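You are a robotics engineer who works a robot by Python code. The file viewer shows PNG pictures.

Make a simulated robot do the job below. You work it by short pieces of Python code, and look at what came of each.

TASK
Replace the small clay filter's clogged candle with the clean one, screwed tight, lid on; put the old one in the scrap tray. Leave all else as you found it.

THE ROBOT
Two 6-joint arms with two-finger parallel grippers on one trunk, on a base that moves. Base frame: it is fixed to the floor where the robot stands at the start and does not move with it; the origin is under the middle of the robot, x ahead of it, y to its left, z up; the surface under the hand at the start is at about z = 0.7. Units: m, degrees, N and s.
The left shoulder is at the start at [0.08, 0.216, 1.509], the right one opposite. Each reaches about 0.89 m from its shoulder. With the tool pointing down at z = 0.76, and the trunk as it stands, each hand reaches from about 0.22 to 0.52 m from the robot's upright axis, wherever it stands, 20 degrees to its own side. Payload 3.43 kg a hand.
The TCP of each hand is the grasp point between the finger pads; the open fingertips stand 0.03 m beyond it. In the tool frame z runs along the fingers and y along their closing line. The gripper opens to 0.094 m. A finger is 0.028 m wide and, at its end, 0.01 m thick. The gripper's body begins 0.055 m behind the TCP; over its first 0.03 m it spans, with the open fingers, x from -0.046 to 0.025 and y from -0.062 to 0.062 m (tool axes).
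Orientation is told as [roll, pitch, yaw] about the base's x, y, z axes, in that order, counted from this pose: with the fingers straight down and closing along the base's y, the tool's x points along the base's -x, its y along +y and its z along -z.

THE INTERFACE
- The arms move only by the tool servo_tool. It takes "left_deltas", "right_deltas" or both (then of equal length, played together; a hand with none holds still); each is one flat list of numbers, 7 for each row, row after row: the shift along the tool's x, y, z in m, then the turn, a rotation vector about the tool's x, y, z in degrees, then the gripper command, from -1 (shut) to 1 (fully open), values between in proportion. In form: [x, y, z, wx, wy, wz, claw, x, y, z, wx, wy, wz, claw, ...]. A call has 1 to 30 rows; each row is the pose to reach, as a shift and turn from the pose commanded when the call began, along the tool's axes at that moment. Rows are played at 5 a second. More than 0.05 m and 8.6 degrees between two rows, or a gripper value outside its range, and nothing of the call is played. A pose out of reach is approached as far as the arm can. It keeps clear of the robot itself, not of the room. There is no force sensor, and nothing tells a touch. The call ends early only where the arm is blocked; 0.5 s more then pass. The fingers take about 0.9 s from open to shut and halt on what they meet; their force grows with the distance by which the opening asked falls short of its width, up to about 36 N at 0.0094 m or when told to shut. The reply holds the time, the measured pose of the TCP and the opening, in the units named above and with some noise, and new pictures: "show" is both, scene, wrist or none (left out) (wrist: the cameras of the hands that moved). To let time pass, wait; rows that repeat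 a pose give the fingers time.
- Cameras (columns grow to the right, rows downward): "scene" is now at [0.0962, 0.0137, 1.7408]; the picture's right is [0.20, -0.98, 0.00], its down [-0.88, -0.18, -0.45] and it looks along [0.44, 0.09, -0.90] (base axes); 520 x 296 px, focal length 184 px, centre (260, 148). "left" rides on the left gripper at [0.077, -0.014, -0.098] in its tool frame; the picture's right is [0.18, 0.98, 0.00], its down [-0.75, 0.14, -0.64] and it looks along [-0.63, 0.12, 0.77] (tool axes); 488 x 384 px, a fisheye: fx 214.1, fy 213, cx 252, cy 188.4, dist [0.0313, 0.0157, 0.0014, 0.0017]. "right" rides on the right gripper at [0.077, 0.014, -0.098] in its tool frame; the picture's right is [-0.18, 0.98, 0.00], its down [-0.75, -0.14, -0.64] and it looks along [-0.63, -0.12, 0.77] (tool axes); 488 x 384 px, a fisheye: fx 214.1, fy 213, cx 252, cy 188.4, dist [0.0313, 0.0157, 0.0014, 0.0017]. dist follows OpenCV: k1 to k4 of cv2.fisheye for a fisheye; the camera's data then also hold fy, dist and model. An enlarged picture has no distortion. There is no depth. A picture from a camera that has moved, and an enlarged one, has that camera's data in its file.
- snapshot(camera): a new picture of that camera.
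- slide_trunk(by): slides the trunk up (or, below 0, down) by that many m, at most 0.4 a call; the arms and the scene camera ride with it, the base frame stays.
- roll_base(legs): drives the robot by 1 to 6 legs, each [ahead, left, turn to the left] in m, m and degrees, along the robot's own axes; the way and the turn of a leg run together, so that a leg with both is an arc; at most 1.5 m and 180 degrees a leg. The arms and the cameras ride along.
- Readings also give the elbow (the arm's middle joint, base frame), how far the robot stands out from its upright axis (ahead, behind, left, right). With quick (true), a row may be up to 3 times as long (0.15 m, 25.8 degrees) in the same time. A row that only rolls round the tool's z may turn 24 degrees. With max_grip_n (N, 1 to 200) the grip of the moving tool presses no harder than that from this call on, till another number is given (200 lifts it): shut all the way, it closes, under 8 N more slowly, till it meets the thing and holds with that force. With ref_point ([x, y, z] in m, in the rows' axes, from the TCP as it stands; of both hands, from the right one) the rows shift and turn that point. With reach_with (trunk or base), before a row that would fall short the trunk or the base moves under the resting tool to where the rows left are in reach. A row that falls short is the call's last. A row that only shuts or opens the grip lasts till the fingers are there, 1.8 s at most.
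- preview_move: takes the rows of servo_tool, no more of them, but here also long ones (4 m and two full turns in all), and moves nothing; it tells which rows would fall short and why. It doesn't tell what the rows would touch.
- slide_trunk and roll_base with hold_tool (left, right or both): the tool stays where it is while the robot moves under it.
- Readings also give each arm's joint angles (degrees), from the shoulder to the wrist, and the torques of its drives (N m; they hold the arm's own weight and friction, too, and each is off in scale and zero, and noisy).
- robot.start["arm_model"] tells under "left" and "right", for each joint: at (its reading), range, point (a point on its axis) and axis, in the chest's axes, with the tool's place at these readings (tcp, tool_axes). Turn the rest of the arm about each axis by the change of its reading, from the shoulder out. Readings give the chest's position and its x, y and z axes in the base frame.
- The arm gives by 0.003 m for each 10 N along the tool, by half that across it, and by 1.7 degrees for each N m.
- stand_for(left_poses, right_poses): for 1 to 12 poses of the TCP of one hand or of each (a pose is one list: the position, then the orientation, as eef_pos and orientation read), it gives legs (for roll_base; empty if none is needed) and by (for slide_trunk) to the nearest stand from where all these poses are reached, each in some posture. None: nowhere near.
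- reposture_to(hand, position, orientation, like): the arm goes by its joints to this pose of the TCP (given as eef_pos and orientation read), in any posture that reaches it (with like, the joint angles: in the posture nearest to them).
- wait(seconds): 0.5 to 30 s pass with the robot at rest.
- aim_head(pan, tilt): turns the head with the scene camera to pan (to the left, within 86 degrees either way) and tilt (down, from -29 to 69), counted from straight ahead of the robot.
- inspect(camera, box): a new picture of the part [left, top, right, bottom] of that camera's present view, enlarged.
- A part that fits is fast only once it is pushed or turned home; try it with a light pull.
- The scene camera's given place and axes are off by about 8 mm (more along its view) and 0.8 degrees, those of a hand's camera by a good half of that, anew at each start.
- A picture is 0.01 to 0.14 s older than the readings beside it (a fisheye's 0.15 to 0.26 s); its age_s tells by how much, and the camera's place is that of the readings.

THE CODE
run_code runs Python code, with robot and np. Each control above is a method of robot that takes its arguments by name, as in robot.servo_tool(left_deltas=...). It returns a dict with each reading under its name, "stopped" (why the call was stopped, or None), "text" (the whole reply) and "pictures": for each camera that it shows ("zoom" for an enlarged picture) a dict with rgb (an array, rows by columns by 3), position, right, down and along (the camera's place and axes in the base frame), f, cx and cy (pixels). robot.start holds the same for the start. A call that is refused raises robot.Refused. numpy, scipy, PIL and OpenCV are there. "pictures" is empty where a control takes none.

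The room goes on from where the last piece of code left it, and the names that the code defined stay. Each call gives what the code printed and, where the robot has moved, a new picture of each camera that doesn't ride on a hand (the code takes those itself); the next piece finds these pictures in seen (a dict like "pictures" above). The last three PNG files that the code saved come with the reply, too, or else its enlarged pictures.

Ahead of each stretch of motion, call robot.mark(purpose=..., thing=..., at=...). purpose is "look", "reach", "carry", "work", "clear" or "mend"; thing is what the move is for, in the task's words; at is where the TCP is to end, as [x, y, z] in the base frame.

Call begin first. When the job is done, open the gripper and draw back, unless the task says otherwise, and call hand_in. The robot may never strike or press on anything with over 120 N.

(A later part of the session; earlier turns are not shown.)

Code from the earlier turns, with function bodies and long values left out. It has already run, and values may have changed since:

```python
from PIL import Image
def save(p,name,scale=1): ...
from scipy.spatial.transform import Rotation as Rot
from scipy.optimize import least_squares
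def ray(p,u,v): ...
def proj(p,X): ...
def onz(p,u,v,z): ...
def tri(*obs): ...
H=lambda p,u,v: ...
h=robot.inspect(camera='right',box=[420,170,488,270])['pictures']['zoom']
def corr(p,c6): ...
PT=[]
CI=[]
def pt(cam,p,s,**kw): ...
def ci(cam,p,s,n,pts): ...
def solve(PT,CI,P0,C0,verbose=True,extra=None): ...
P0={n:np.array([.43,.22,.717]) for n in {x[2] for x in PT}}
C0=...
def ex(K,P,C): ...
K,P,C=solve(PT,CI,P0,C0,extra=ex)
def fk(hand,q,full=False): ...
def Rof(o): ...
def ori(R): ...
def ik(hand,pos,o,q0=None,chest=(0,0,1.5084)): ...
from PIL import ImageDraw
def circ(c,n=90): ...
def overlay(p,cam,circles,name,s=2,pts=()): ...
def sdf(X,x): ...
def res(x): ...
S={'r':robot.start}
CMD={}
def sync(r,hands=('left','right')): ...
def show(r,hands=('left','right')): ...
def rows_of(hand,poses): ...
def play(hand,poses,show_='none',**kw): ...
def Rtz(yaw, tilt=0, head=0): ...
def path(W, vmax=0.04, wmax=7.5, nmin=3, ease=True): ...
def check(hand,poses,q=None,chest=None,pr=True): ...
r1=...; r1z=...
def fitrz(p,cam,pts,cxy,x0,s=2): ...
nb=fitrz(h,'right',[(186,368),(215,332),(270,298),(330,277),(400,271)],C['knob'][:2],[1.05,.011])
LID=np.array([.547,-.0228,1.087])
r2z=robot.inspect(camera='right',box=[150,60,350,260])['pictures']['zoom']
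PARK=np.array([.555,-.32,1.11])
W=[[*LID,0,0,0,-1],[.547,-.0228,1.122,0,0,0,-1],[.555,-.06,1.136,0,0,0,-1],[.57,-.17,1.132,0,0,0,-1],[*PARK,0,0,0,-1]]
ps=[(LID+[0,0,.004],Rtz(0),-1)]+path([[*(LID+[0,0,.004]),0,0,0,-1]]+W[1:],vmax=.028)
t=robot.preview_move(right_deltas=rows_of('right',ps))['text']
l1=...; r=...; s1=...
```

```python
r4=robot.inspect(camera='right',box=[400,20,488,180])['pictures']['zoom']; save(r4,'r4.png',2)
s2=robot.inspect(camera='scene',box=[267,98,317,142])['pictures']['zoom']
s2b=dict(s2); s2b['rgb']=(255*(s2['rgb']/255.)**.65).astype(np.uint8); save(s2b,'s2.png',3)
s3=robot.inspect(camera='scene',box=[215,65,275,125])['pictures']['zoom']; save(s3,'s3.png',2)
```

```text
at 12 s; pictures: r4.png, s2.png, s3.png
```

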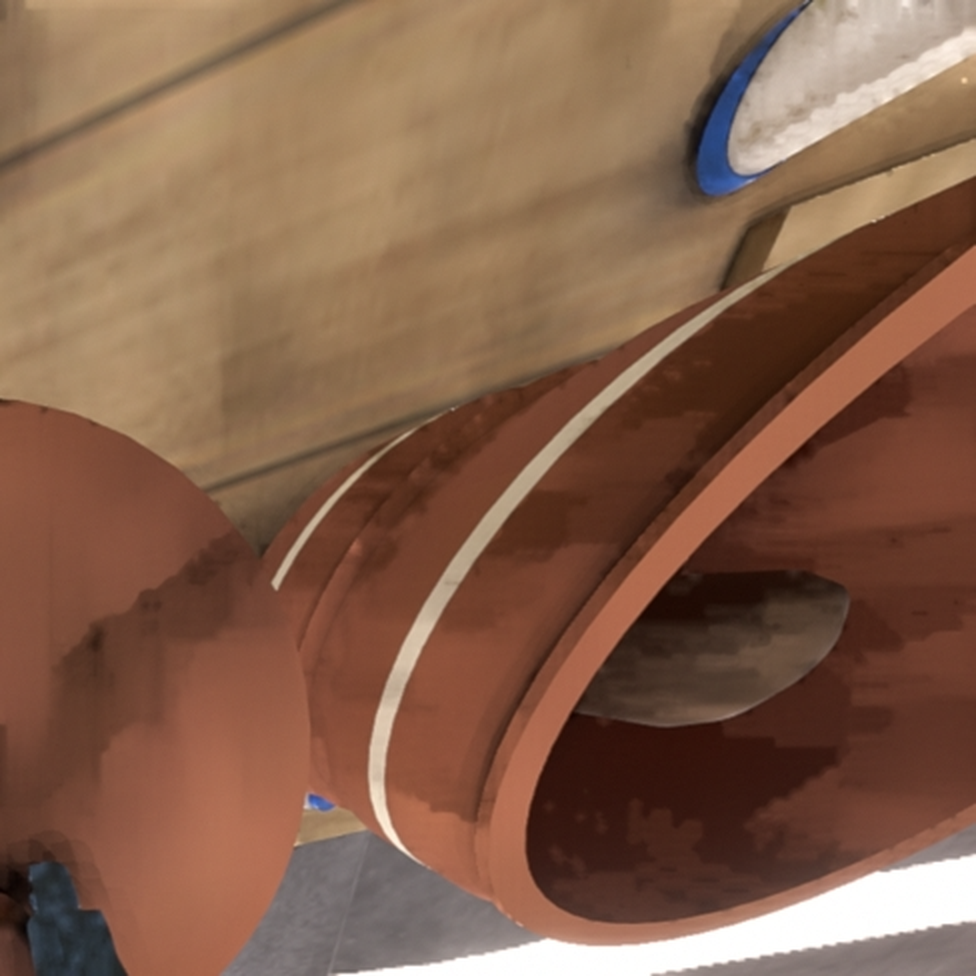

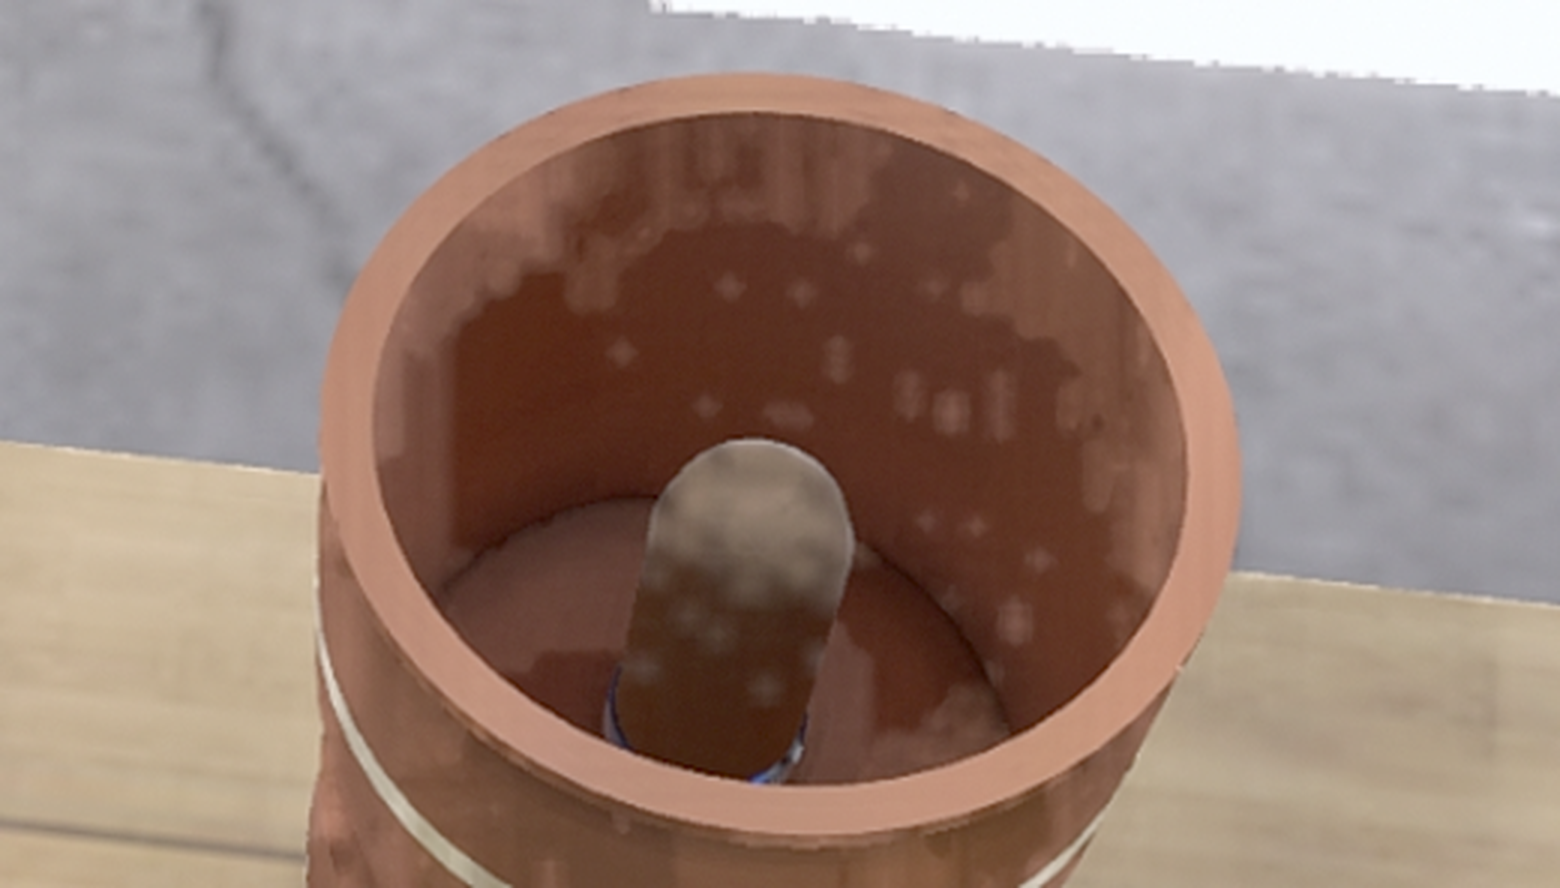

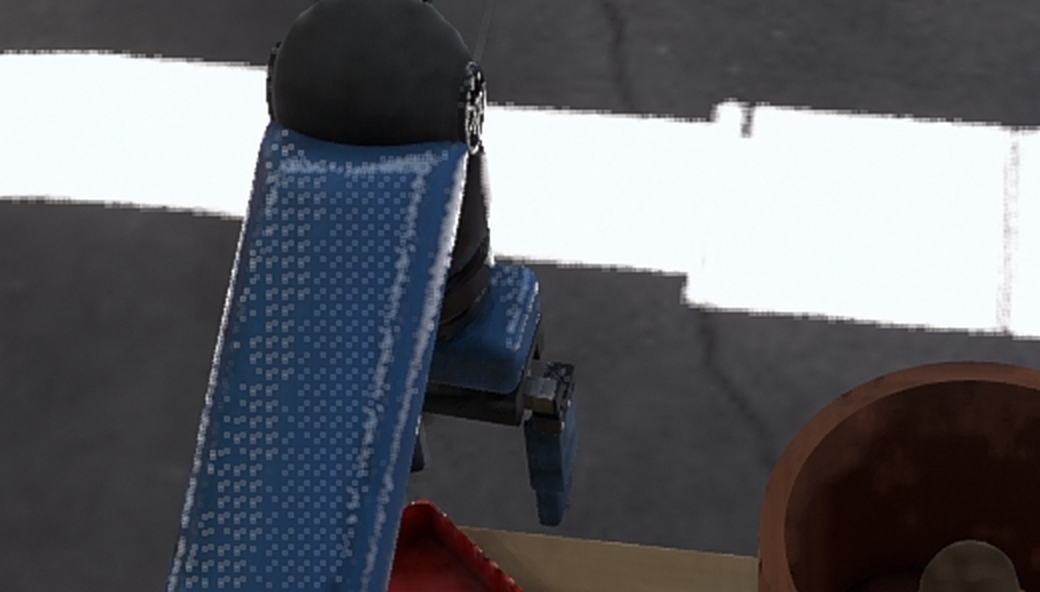

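```python
ci('scene',s2,3,'rimi',[(760,112),(600,137),(470,213),(395,320),(373,425),(395,530),(470,650),(600,745),(820,786),(980,752),(1110,665),(1187,470),(1160,345),(1080,235),(930,142)])
ci('scene',s2,3,'rimo',[(750,71),(580,100),(440,185),(345,305),(320,430),(1242,480),(1210,340),(1110,205),(940,102),(830,835),(600,800),(1050,775)])
ci('right',r4,2,'rimi',[(970,308),(850,405),(750,505),(660,592),(580,700),(535,785),(526,845),(545,900),(620,923),(720,908),(850,860),(960,803)])
ci('left',l1,2,'rimi',[(5,477),(120,555),(250,655),(370,770),(435,860),(457,930)])
ci('right',r4,2,'s1',[(740,290),(640,370),(540,465),(455,572),(400,675),(377,760),(385,820)])
ci('left',l1,2,'s1',[(200,375),(320,450),(420,535),(490,603),(560,700),(595,790),(597,855)])
pt('left',l1,2,holeR=(941,533),boltR=(871,524),nr=(888,444),fr=(884,596))
pt('scene',s1,2,holeR=(126,505),boltR=(190,519),fr=(181,465))
pt('right',r4,2,nr=(790,205))
pt('right',r1,2,holeR=(703,14),boltR=(654,19),holeL=(782,11))
C0.update(C); C0['rimi']=[.547,-.023,1.025,.095]; C0['rimo']=[.547,-.023,1.025,.107]; P0.update(P)
def ex(K,P,C):
    o=[]
    for n in('s1','s2','rimo'): o+=list((C[n][:2]-C['rimi'][:2])/0.0005)
    o+=list((C['knob'][:2]-C['lid'][:2])/0.0005); o+=list((C['knob'][:2]-C['rimi'][:2])/0.002)
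    o.append((C['rimo'][2]-C['rimi'][2])/.0003)
    for n in('holeL','nl','fl','fr','nr'): o.append((P[n][2]-P['holeR'][2])/0.0005)
    return o
K,P,C=solve(PT,CI,P0,C0,extra=ex)
def fitc(sil,x0,zr,fix=None):
    def res(x):
        o_=[]
        for cm,p,s,pts in sil:
            q=corr(p,K[cm])
            for u,v in pts:
                o,d_=ray(q,u/s,v/s); zz=np.linspace(*zr,800); X=o+np.outer((zz-o[2])/d_[2],d_); o_.append(sdf(X,[x[0],x[1],x[2],x[3],.0334]).min())
        return np.array(o_)*1000
    s_=least_squares(res,x0,x_scale=.01,diff_step=1e-4); print(s_.x,np.round(s_.fun,1)); return s_.x
OLD=fitc([('scene',s2,3,[(630,625),(648,530),(680,470),(750,438),(820,465),(853,540),(835,620),(812,700)]),
 ('right',r4,2,[(720,571),(800,571),(848,597),(835,645),(790,685),(730,717),(665,727),(600,718)]),
 ('left',l1,2,[(220,663),(160,672),(115,703),(135,752),(190,792),(270,812),(340,800)])],[.547,-.023,.025,.99],(.88,1.04))
print('floor',fitrz(s2,'scene',[(450,580),(520,530),(640,497),(870,545),(940,605),(1000,700)],C['rimi'][:2],[.88,.085],s=3))
print('foot',fitrz(s2,'scene',[(604,720),(612,680),(808,730),(795,770)],C['rimi'][:2],[.88,.027],s=3))
```

```text
rms 0.5427546452231206
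scene [-0.0018  0.0007  0.0058] [-0.4233 -0.4518  0.647 ]
left [ 0.001   0.002  -0.0046] [ 0.0595 -0.4769  0.4232]
right [-0.0019 -0.0008  0.0036] [-0.2844  0.3817  0.5673]
boltR [0.4344 0.1676 0.708 ]
fl [0.4632 0.3622 0.722 ]
fr [0.4745 0.1826 0.7219]
holeL [0.4255 0.3194 0.7219]
holeR [0.431  0.2196 0.7219]
nl [0.3839 0.356  0.7219]
nr [0.3942 0.1769 0.7218]
foot [0.3563 0.1424 0.7168 0.0273]
knob [ 0.5467 -0.0241  1.0828  0.0166]
lid [ 0.5466 -0.024   1.0327  0.1064]
rimi [ 0.546  -0.0239  1.0264  0.0926]
rimo [ 0.5461 -0.0239  1.0264  0.1052]
s1 [ 0.546  -0.0237  0.9566  0.1029]
s2 [ 0.5463 -0.0239  0.8073  0.1007]
[ 0.5454 -0.0237  0.025   1.0083] [-0.6 -0.2  0.7  0.9  0.5  0.1 -0.6 -0.4  0.5  0.4  0.4 -1.1 -1.5  0.
 -0.1 -0.4 -0.7  0.3  0.9 -0.7 -0.1  1.2 -0.2]
floor (array([0.875 , 0.0853]), array([ 0.0007,  0.0006, -0.0002,  0.0004, -0.0007, -0.0008]))
foot (array([0.8975, 0.0267]), array([ 0.0004,  0.0005, -0.0006, -0.0003]))
at 12 s; pictures: none, as the robot has not moved
```

```python
AX=np.array([.546,-.0237]); sync(S['r'],['left']); CMD['left']=(np.array([.5326,.233,1.051]),Rtz(0))
Y0=-188
W=[[*CMD['left'][0],0,0,0,1],[.535,.19,1.082,-50,0,0,.9],[.542,.06,1.085,-135,0,0,.75],[*AX,1.068,Y0,0,0,.65]]
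ps=path(W,wmax=8.2); Q=check('left',ps,pr=False); print(len(ps),Q[-1],Q[:,5].min())
t=robot.preview_move(left_deltas=rows_of('left',ps))['text']; print(t)
if 'every row' in t:
    robot.mark(purpose='reach',thing='clogged candle',at=[*AX,.972])
    r=play('left',ps); show(r)
    l2=robot.snapshot(camera='left')['pictures']['left']
    overlay(l2,'left',[(C['rimi'],'lime'),(C['rimo'],'yellow'),((*AX,.975,.025),'red')],'l2.png')
    l2z=robot.inspect(camera='left',box=[160,20,340,200])['pictures']['zoom']
    overlay(l2z,'left',[(C['rimi'],'lime'),((*AX,.975,.025),'red'),((*AX,.895,.027),'cyan')],'l2z.png')
```

```text
25 [ -24.3   39.9    0.    60.1    0.  -100.  -163.7] -110.6
left hand would fall short: row 24, 25 (row 24: joint 6 at its end (1 is at the shoulder); short by 0.002 m and 26.0 degrees; another posture of the arm reaches the last pose; with reach_with the robot looks for a place from which the rows are in reach)
at 12 s; pictures: scene
```

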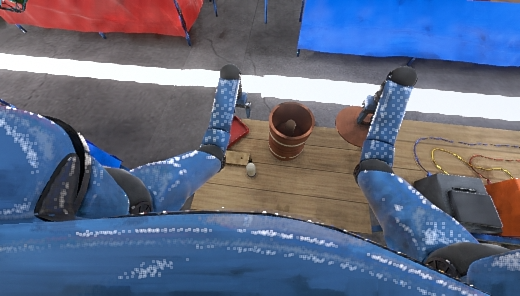

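```python
def rows_of(hand,poses):
    p0,Rc=CMD[hand]; out=[]; prev=np.zeros(3)
    for p,R,g_ in poses:
        w=np.degrees(Rot.from_matrix(Rc.T@R).as_rotvec()); n=np.linalg.norm(w)
        if n>1e-6: w=min([w/n*(n+360*k_) for k_ in(-2,-1,0,1)],key=lambda x:np.linalg.norm(x-prev))
        prev=w; out+=list(Rc.T@(np.array(p)-p0))+list(w)+[float(g_)]
    return [float(x) for x in out]
print(np.array(rows_of('left',ps)).reshape(-1,7)[-5:])
print(robot.preview_move(left_deltas=rows_of('left',ps))['text'])
```

```text
[[ -0.0116  -0.218   -0.0277   0.       0.     163.6518   0.6966]
 [ -0.0122  -0.2306  -0.0244   0.       0.     171.6348   0.6814]
 [ -0.0128  -0.2433  -0.0209   0.       0.     179.6178   0.6662]
 [ -0.0132  -0.2522  -0.0183   0.       0.     185.2059   0.6554]
 [ -0.0134  -0.2567  -0.017    0.       0.     188.       0.65  ]]
every row is in reach
at 12 s; pictures: scene
```

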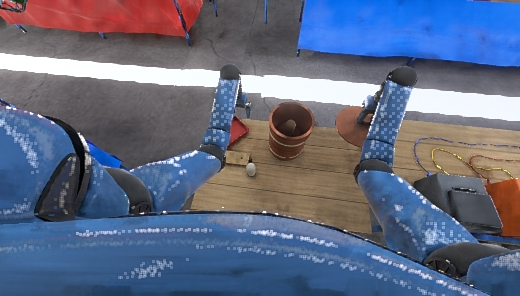

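```python
robot.mark(purpose='reach',thing='clogged candle',at=[*AX,.972])
r=play('left',ps); show(r)
l2=robot.snapshot(camera='left')['pictures']['left']
overlay(l2,'left',[(C['rimi'],'lime'),(C['rimo'],'yellow'),((*AX,.975,.025),'red')],'l2.png')
l2z=robot.inspect(camera='left',box=[160,20,340,200])['pictures']['zoom']
overlay(l2z,'left',[(C['rimi'],'lime'),((*AX,.975,.025),'red'),((*AX,.895,.027),'cyan')],'l2z.png')
r5=robot.inspect(camera='right',box=[420,100,488,260])['pictures']['zoom']; save(r5,'r5.png',2)
```

```text
t 18.7 stopped None chest [-0.0623, -0.0011, 1.5084] base [-0.0602, 0.0005, -0.1]
left [0.5437, -0.0213, 1.0688] [-0.3, 0.0, 172.0] w 0.0781 q [-24.4, 39.1, 0.0, 61.8, -0.1, -101.0, -163.5] tau [0.07, 14.37, -0.52, 5.87, 0.06, -0.14, -0.01]
right [0.5541, -0.3193, 1.1107] [-0.1, 0.2, 0.3] w 0.0356 q [10.9, 34.7, 0.0, 77.2, -0.2, -112.0, -11.2] tau [0.76, 23.74, -0.07, 9.93, 0.09, -0.06, -0.23]
at 19 s; pictures: scene, l2.png, l2z.png, r5.png
```

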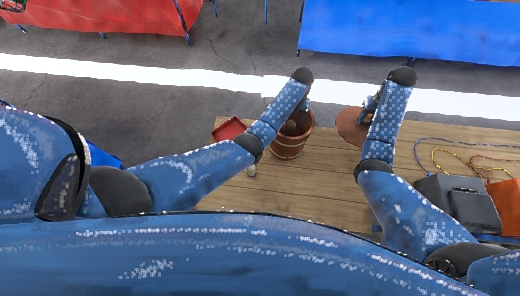

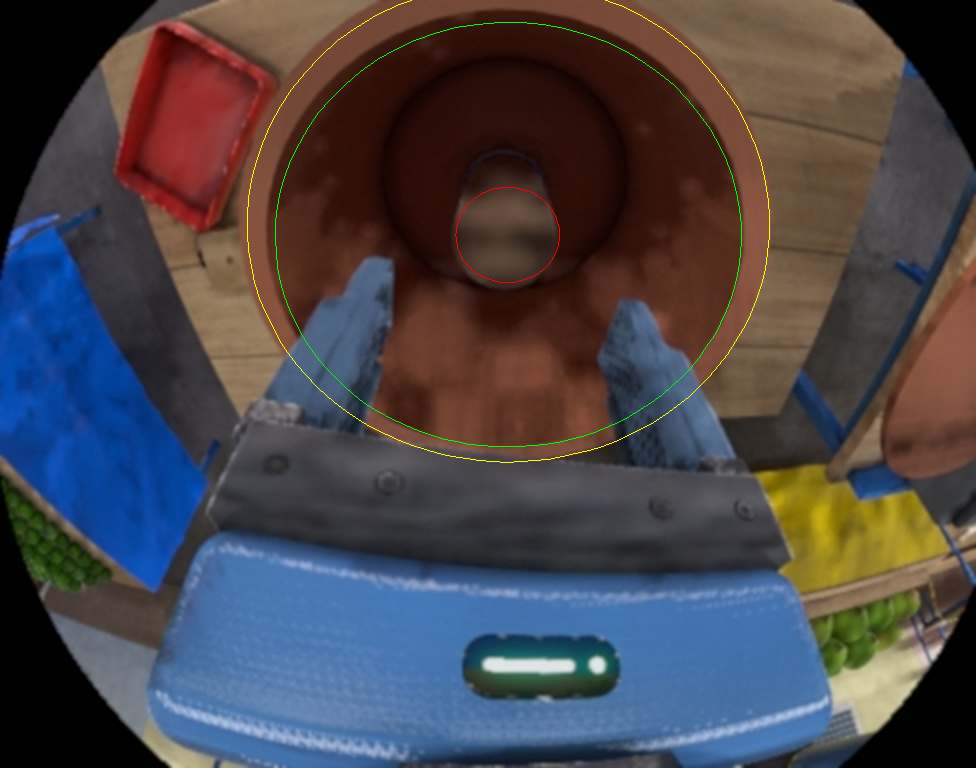

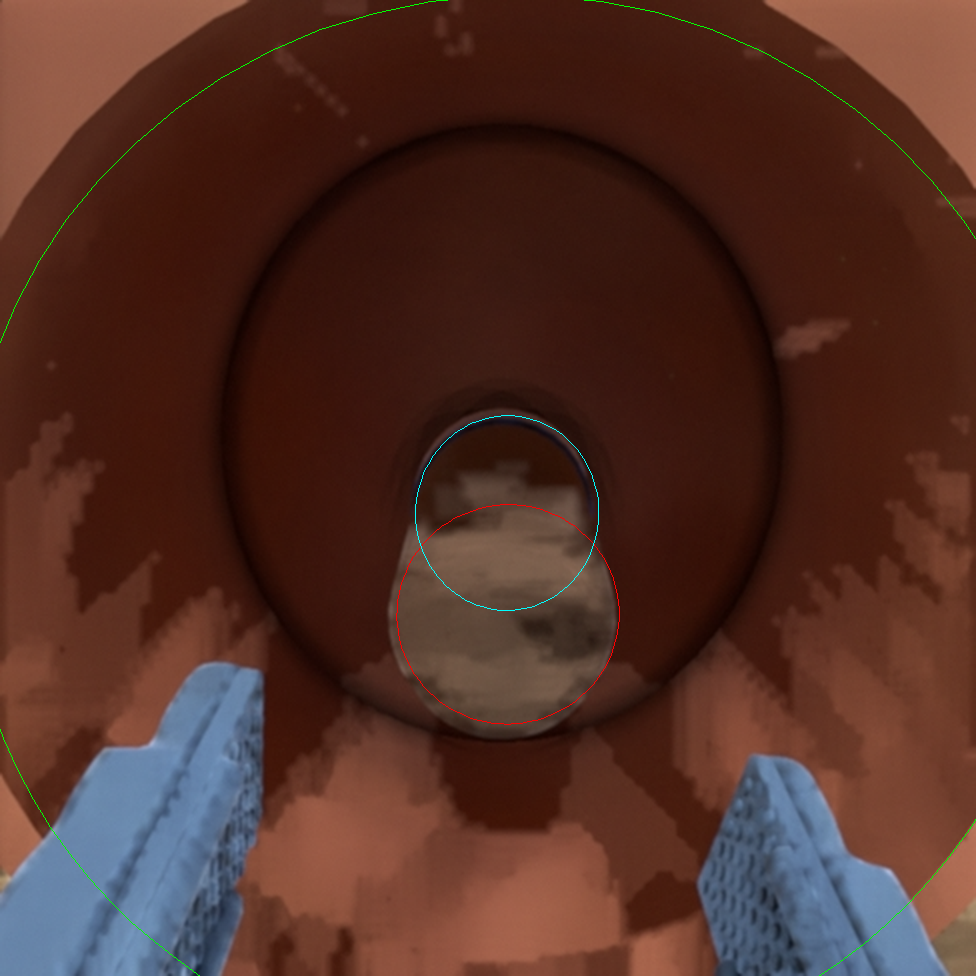

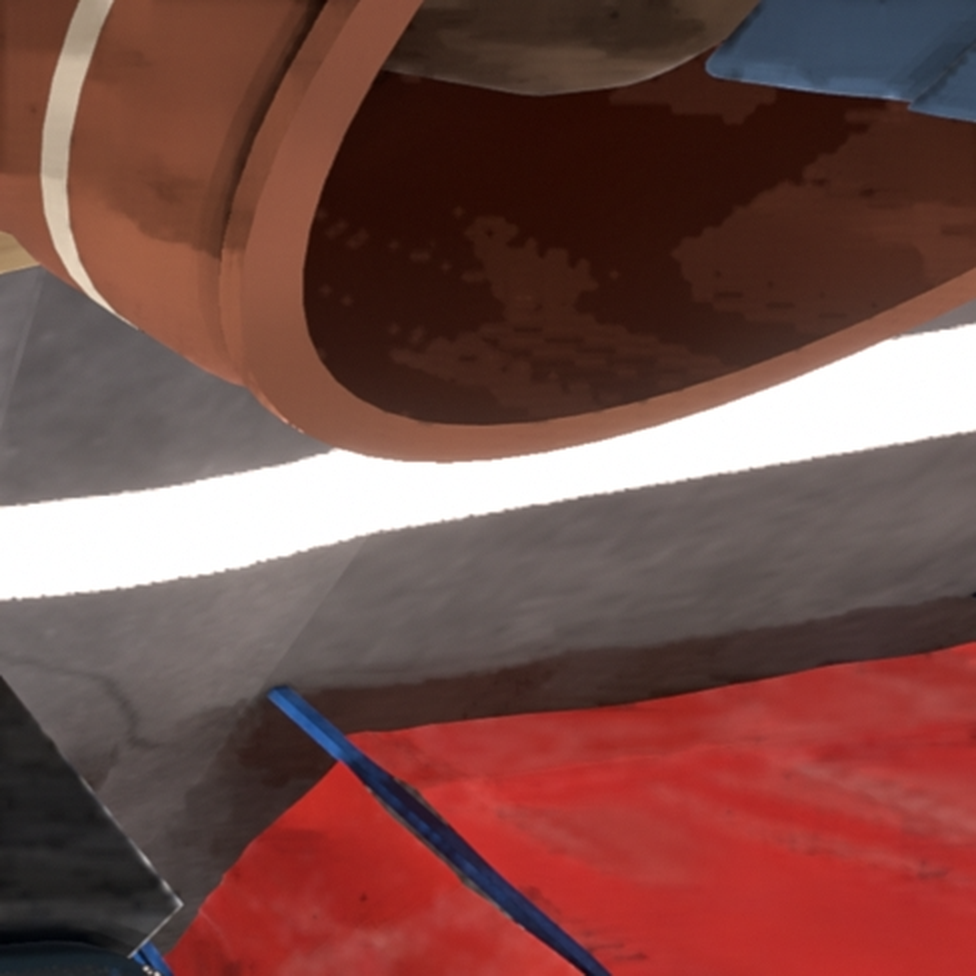

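```python
from scipy.ndimage import map_coordinates,gaussian_filter
def edges(p,cam,cc,win=8,n=48,sign=0,thr=4,ang=None,chan=None,sig=.8):
    q=corr(p,K[cam]); im=p['rgb'].astype(float); im=gaussian_filter(im.sum(2)/3 if chan is None else im@np.array(chan,float),sig); out=[]
    for t in (np.linspace(0,2*np.pi,n,endpoint=False) if ang is None else np.radians(np.linspace(*ang,n))):
        f_=lambda t,rr: proj(q,[cc[0]+rr*np.cos(t),cc[1]+rr*np.sin(t),cc[2]])[0]
        u=f_(t,cc[3]); tg=f_(t+.01,cc[3])-u; nr=np.array([-tg[1],tg[0]]); nr/=np.linalg.norm(nr)
        if nr@(f_(t,cc[3]*1.01)-u)<0: nr=-nr
        ss=np.arange(-win,win+.01,.25); U=u+np.outer(ss,nr)
        if U.min()<1 or U[:,0].max()>im.shape[1]-2 or U[:,1].max()>im.shape[0]-2: continue
        v=map_coordinates(im,[U[:,1]-.5,U[:,0]-.5],order=1); gr=np.gradient(v,.25); gr=gaussian_filter(gr,2); gg=gr*sign if sign else abs(gr); k_=gg.argmax()
        if gg[k_]>thr and 0<k_<len(ss)-1: out.append(tuple(U[k_]))
    return out
def dots(p,pts,name,s=2,gam=1):
    im=Image.fromarray((255*(p['rgb']/255.)**gam).astype(np.uint8)); im=im.resize((im.width*s,im.height*s),Image.LANCZOS); dr=ImageDraw.Draw(im)
    for u,v in pts: dr.ellipse([u*s-2,v*s-2,u*s+2,v*s+2],outline='lime')
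    im.save(name)
l2w=robot.inspect(camera='left',box=[110,0,400,240])['pictures']['zoom']
print(l2w['position'],l2['position'],l2z['position'])
e1=edges(l2,'left',C['rimi'],win=8,sign=1); e1=[x for x in e1 if x[1]<160]
e2=edges(l2w,'left',C['rimi'],win=18,sign=1)
dots(l2,e1,'t1.png'); dots(l2w,e2,'t2.png')
```

```text
[ 0.6207 -0.0191  1.1665] [ 0.6207 -0.0191  1.1665] [ 0.6207 -0.0191  1.1665]
at 19 s; pictures: t1.png, t2.png
```

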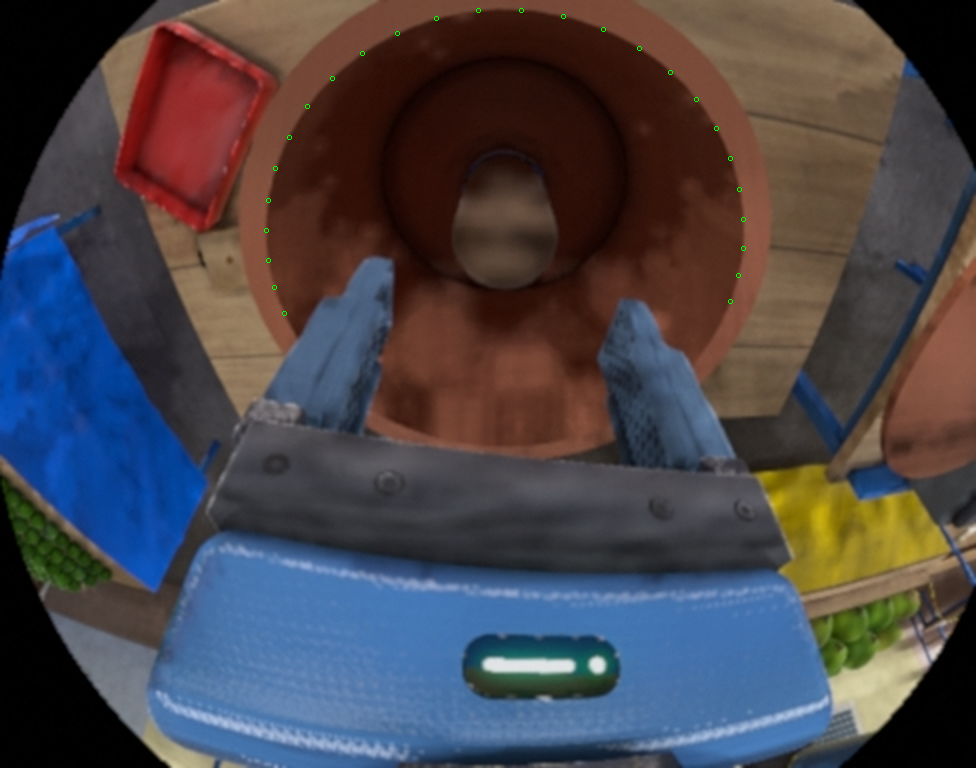

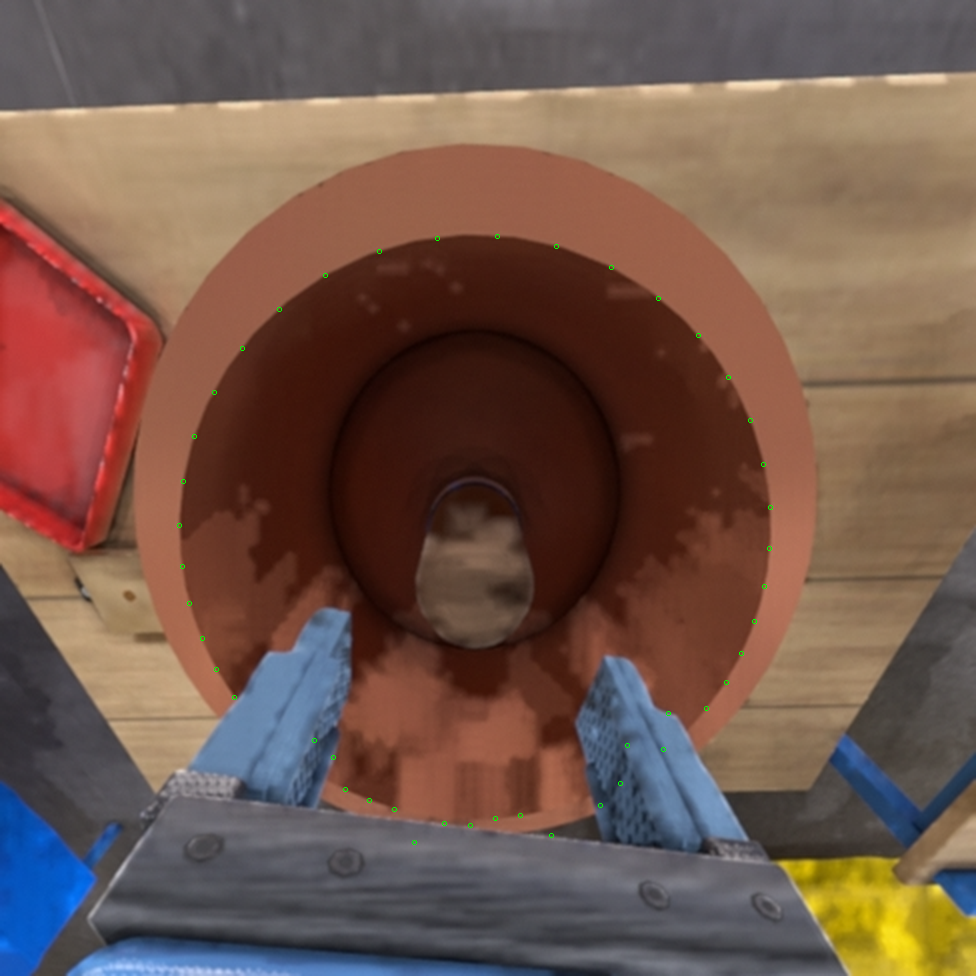

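```python
ci('left',l2w,1,'rimi',[x for x in e2 if x[1]<345][::2]); ci('left',l2w,2,'rimi',[(345,790),(394,809),(495,818),(520,815)])
ci('left',l2w,2,'rimo',[(475,144),(320,182),(200,285),(136,480),(160,640),(610,175),(760,300),(815,520),(770,665)])
pt('left',l2w,2,holeL=(129,596))
ci('left',l2z,2,'floor',[(505,122),(370,160),(270,260),(222,420),(250,575),(640,160),(740,260),(785,420),(760,570),(345,690),(660,690)])
ci('scene',s2,3,'floor',[(450,580),(520,530),(640,497),(870,545),(940,605),(1000,700)])
ci('right',r5,2,'rimi',[(415,10),(350,125),(310,225),(303,290),(325,370),(390,415),(480,425),(620,405),(780,355),(900,303)])
e3=edges(r1z,'right',C['lid'],win=8,n=36,thr=6); dots(r1z,e3,'t1.png')
ci('right',r1z,2,'lid',[(500,797),(400,788),(620,783),(130,638),(60,560),(950,465)])
ci('right',r1z,2,'knob',[(494,489),(406,568),(582,568),(494,646)])
C0.update(C); C0['floor']=[.546,-.024,.875,.085]; P0.update(P)
def ex(K,P,C):
    o=[]
    for n in('s1','s2','rimo','floor'): o+=list((C[n][:2]-C['rimi'][:2])/0.0005)
    o+=list((C['knob'][:2]-C['lid'][:2])/0.0005); o+=list((C['knob'][:2]-C['rimi'][:2])/0.002)
    o.append((C['rimo'][2]-C['rimi'][2])/.0003)
    for n in('holeL','nl','fl','fr','nr'): o.append((P[n][2]-P['holeR'][2])/0.0005)
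    return o
K,P,C=solve(PT,CI,P0,C0,extra=ex)
SILO=[('scene',s2,3,[(630,625),(648,530),(680,470),(750,438),(820,465),(853,540),(835,620),(812,700)]),
 ('right',r4,2,[(720,571),(800,571),(848,597),(835,645),(790,685),(730,717),(665,727),(600,718)]),
 ('left',l1,2,[(220,663),(160,672),(115,703),(135,752),(190,792),(270,812),(340,800)]),
 ('left',l2z,2,[(402,545),(388,615),(410,685),(455,727),(505,739),(560,724),(600,682),(618,615),(604,545)])]
OLD=fitc(SILO,[.547,-.023,.025,1.0],(.88,1.04))
overlay(l2z,'left',[(C['rimi'],'lime'),(C['floor'],'lime'),((*OLD[:2],.975,.025),'red'),((*OLD[:2],.895,.027),'cyan')],'l2z.png');
```

```text
rms 0.6356194043393655
scene [-0.0043  0.002   0.005 ] [-0.2831 -0.3671  0.4635]
left [ 0.0003  0.0022 -0.0022] [ 0.1698 -0.2827  0.4661]
right [-0.0008  0.0002  0.0054] [-0.372   0.6129  0.389 ]
boltR [0.4357 0.1685 0.7077]
fl [0.4637 0.3627 0.7219]
fr [0.4754 0.1835 0.7218]
holeL [0.4263 0.3201 0.7218]
holeR [0.4322 0.2203 0.7218]
nl [0.3846 0.3564 0.7218]
nr [0.3954 0.1776 0.7217]
floor [ 0.5473 -0.0227  0.877   0.0851]
foot [0.3575 0.143  0.7163 0.0273]
knob [ 0.5482 -0.0223  1.0822  0.0166]
lid [ 0.5484 -0.0225  1.0327  0.107 ]
rimi [ 0.5474 -0.0224  1.0263  0.0935]
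rimo [ 0.5472 -0.0223  1.0263  0.1057]
s1 [ 0.5474 -0.0223  0.9553  0.1024]
s2 [ 0.5477 -0.0224  0.8067  0.1004]
[ 0.5467 -0.0223  0.0251  1.0073] [-0.6 -0.1  1.2  1.6  1.   0.1 -0.8 -0.6  0.6  0.6  0.7 -0.7 -1.4 -0.
 -0.5 -0.8 -0.9 -0.2  0.4 -1.3 -0.7  0.7 -0.5 -0.1 -0.  -0.3 -0.2  0.
  0.5  0.6  0.5  0.5]
at 19 s; pictures: t1.png, l2z.png
```

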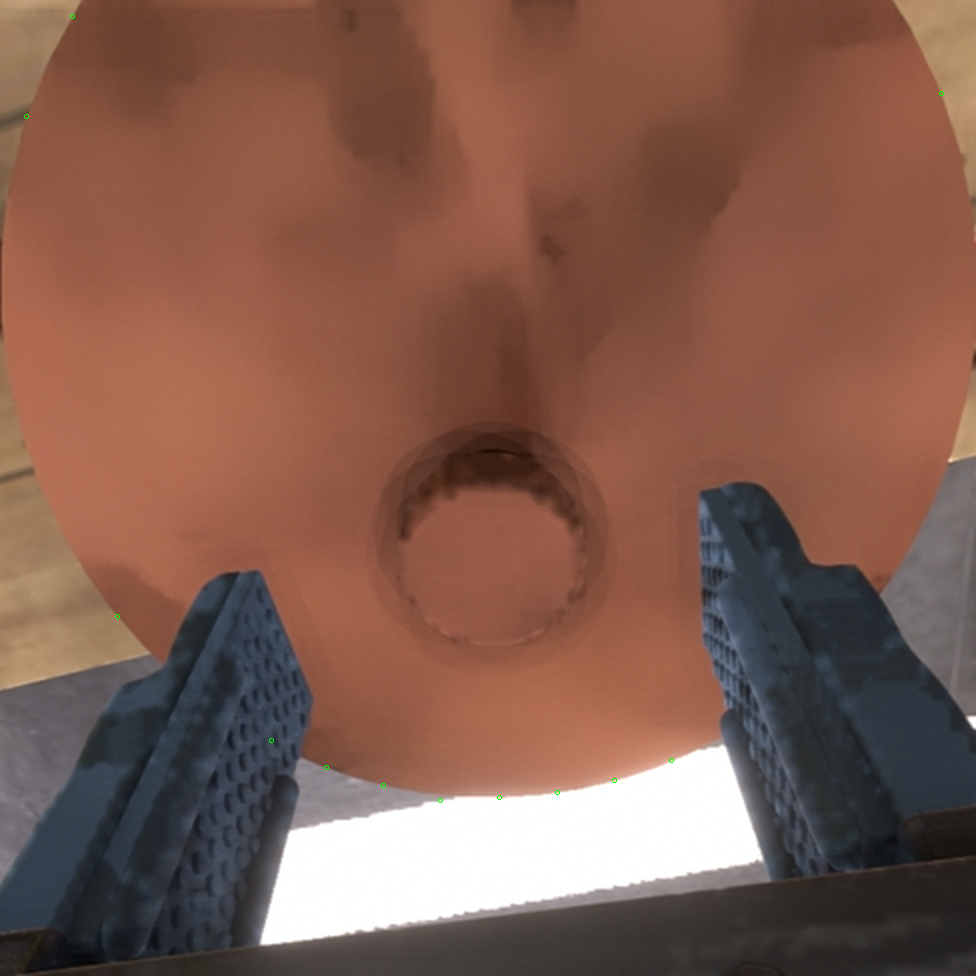

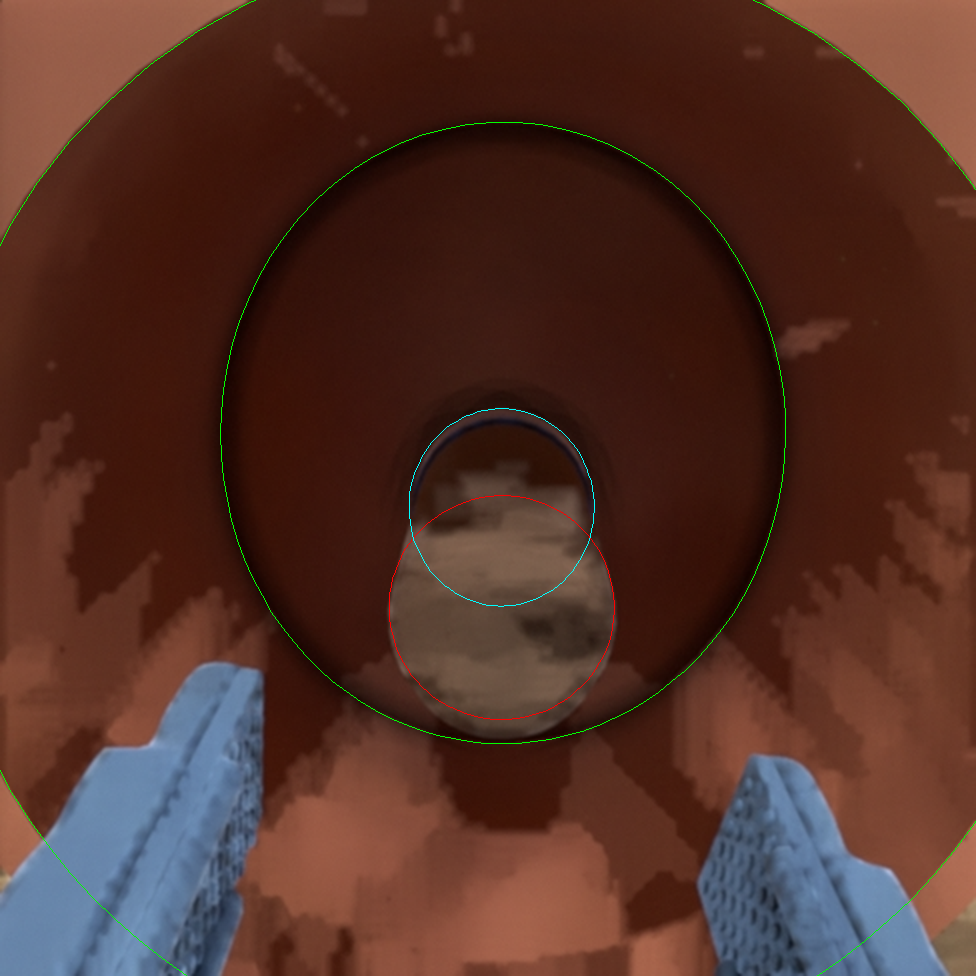

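```python
AX=np.array([.5472,-.0223]); ZG=.972
ps=path([[*CMD['left'][0],Y0,0,0,.65],[AX[0]+.001,AX[1]-.001,1.02,Y0,0,0,.6],[AX[0]+.001,AX[1]-.001,ZG,Y0,0,0,.5]],vmax=.025)
r=play('left',ps); show(r,['left'])
l3=robot.inspect(camera='left',box=[110,0,400,260])['pictures']['zoom']
overlay(l3,'left',[(C['rimi'],'lime'),(C['floor'],'lime'),((*AX,.975,.025),'red'),((*AX,.895,.027),'cyan')],'l3.png')
r6=robot.inspect(camera='right',box=[400,20,488,200])['pictures']['zoom']; save(r6,'r6.png',2)
s4=robot.inspect(camera='scene',box=[255,90,335,170])['pictures']['zoom']; save(s4,'s4.png',2)
```

```text
t 20.5 stopped None chest [-0.0626, -0.0009, 1.5084] base [-0.0602, 0.0005, -0.1]
left [0.5456, -0.0222, 0.9727] [-0.2, 0.0, 172.0] w 0.0713 q [-24.3, 42.3, 0.0, 38.4, -0.1, -80.7, -163.6] tau [0.42, 14.71, -0.85, 5.56, -0.02, -0.08, -0.01]
at 21 s; pictures: scene, l3.png, r6.png, s4.png
```

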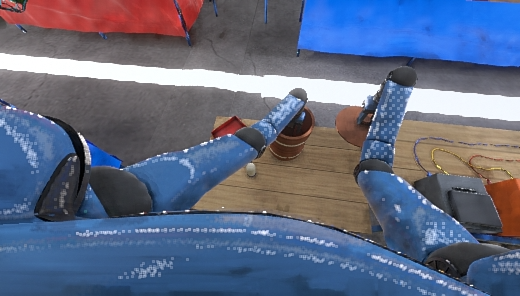

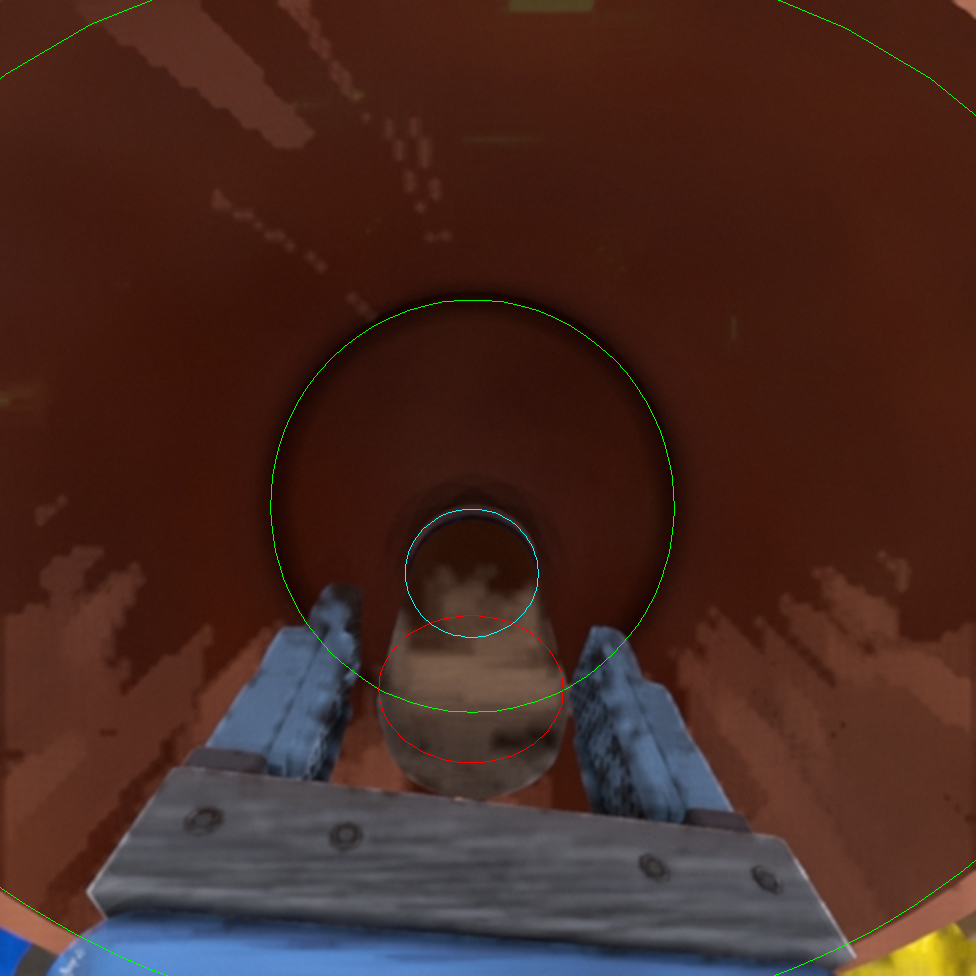

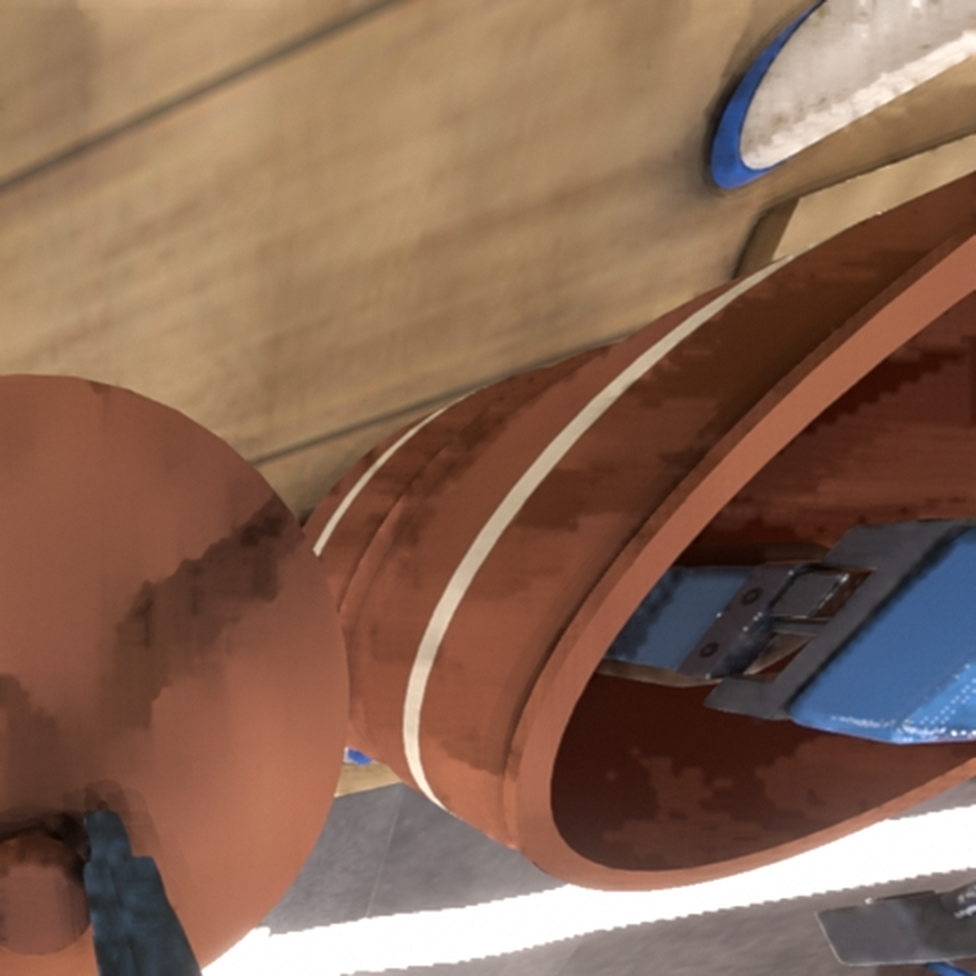

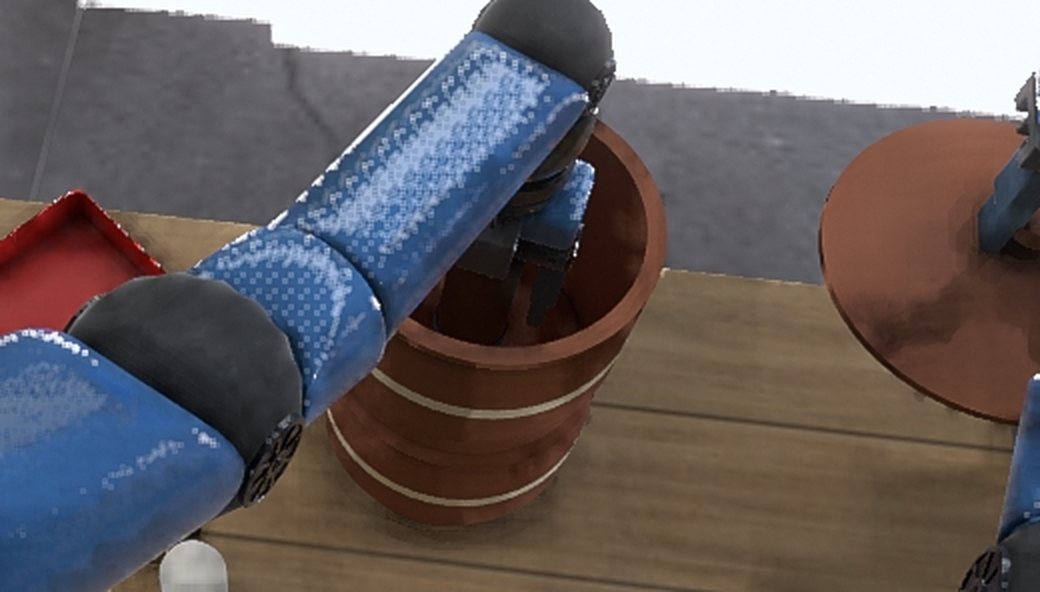

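```python
def wall():
    return robot.inspect(camera='scene',box=[272,125,312,165])['pictures']['zoom'], robot.inspect(camera='right',box=[375,20,470,150])['pictures']['zoom']
def pair(A,B,name,s=2,gam=.7):
    im=np.concatenate([A['rgb'],B['rgb']],0 if A['rgb'].shape[1]>A['rgb'].shape[0] else 1); save({'rgb':(255*(im/255.)**gam).astype(np.uint8)},name,s)
CMD['left']=(np.array([.5457,-.0219,.9727]),Rof([-.2,0,172]))
G=np.array([*AX,.9725])
r=play('left',[(G,Rtz(Y0),.3),(G,Rtz(Y0),-1)]); show(r,['left'])
wA=wall()
robot.mark(purpose='work',thing='clogged candle',at=list(G))
r=play('left',[(G,Rtz(Y0+a_),-1) for a_ in(3,8,14,20)]); show(r,['left'])
wB=wall(); pair(wA[0],wB[0],'w1.png'); pair(wA[1],wB[1],'w2.png',1.6)
l4=robot.inspect(camera='left',box=[110,0,400,260])['pictures']['zoom']; pair(l3,l4,'l4.png',1.6)
```

```text
t 21.8 stopped None chest [-0.0598, -0.0003, 1.509] base [-0.0602, 0.0005, -0.1]
left [0.5481, -0.0222, 0.9722] [0.1, 0.1, 172.0] w 0.0474 q [-24.2, 42.8, 0.0, 37.6, 0.1, -80.2, -163.8] tau [-1.55, 14.06, -0.16, 5.14, 0.51, -0.24, 0.04]
t 23.0 stopped None chest [-0.0599, -0.0004, 1.509] base [-0.0602, 0.0005, -0.1]
left [0.5481, -0.0225, 0.9722] [0.2, 0.2, -168.1] w 0.0474 q [-24.2, 42.8, 0.0, 37.6, 0.1, -80.1, -143.9] tau [-0.64, 14.64, -0.77, 4.25, 0.63, -0.24, 0.12]
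at 23 s; pictures: scene, w1.png, w2.png, l4.png
```

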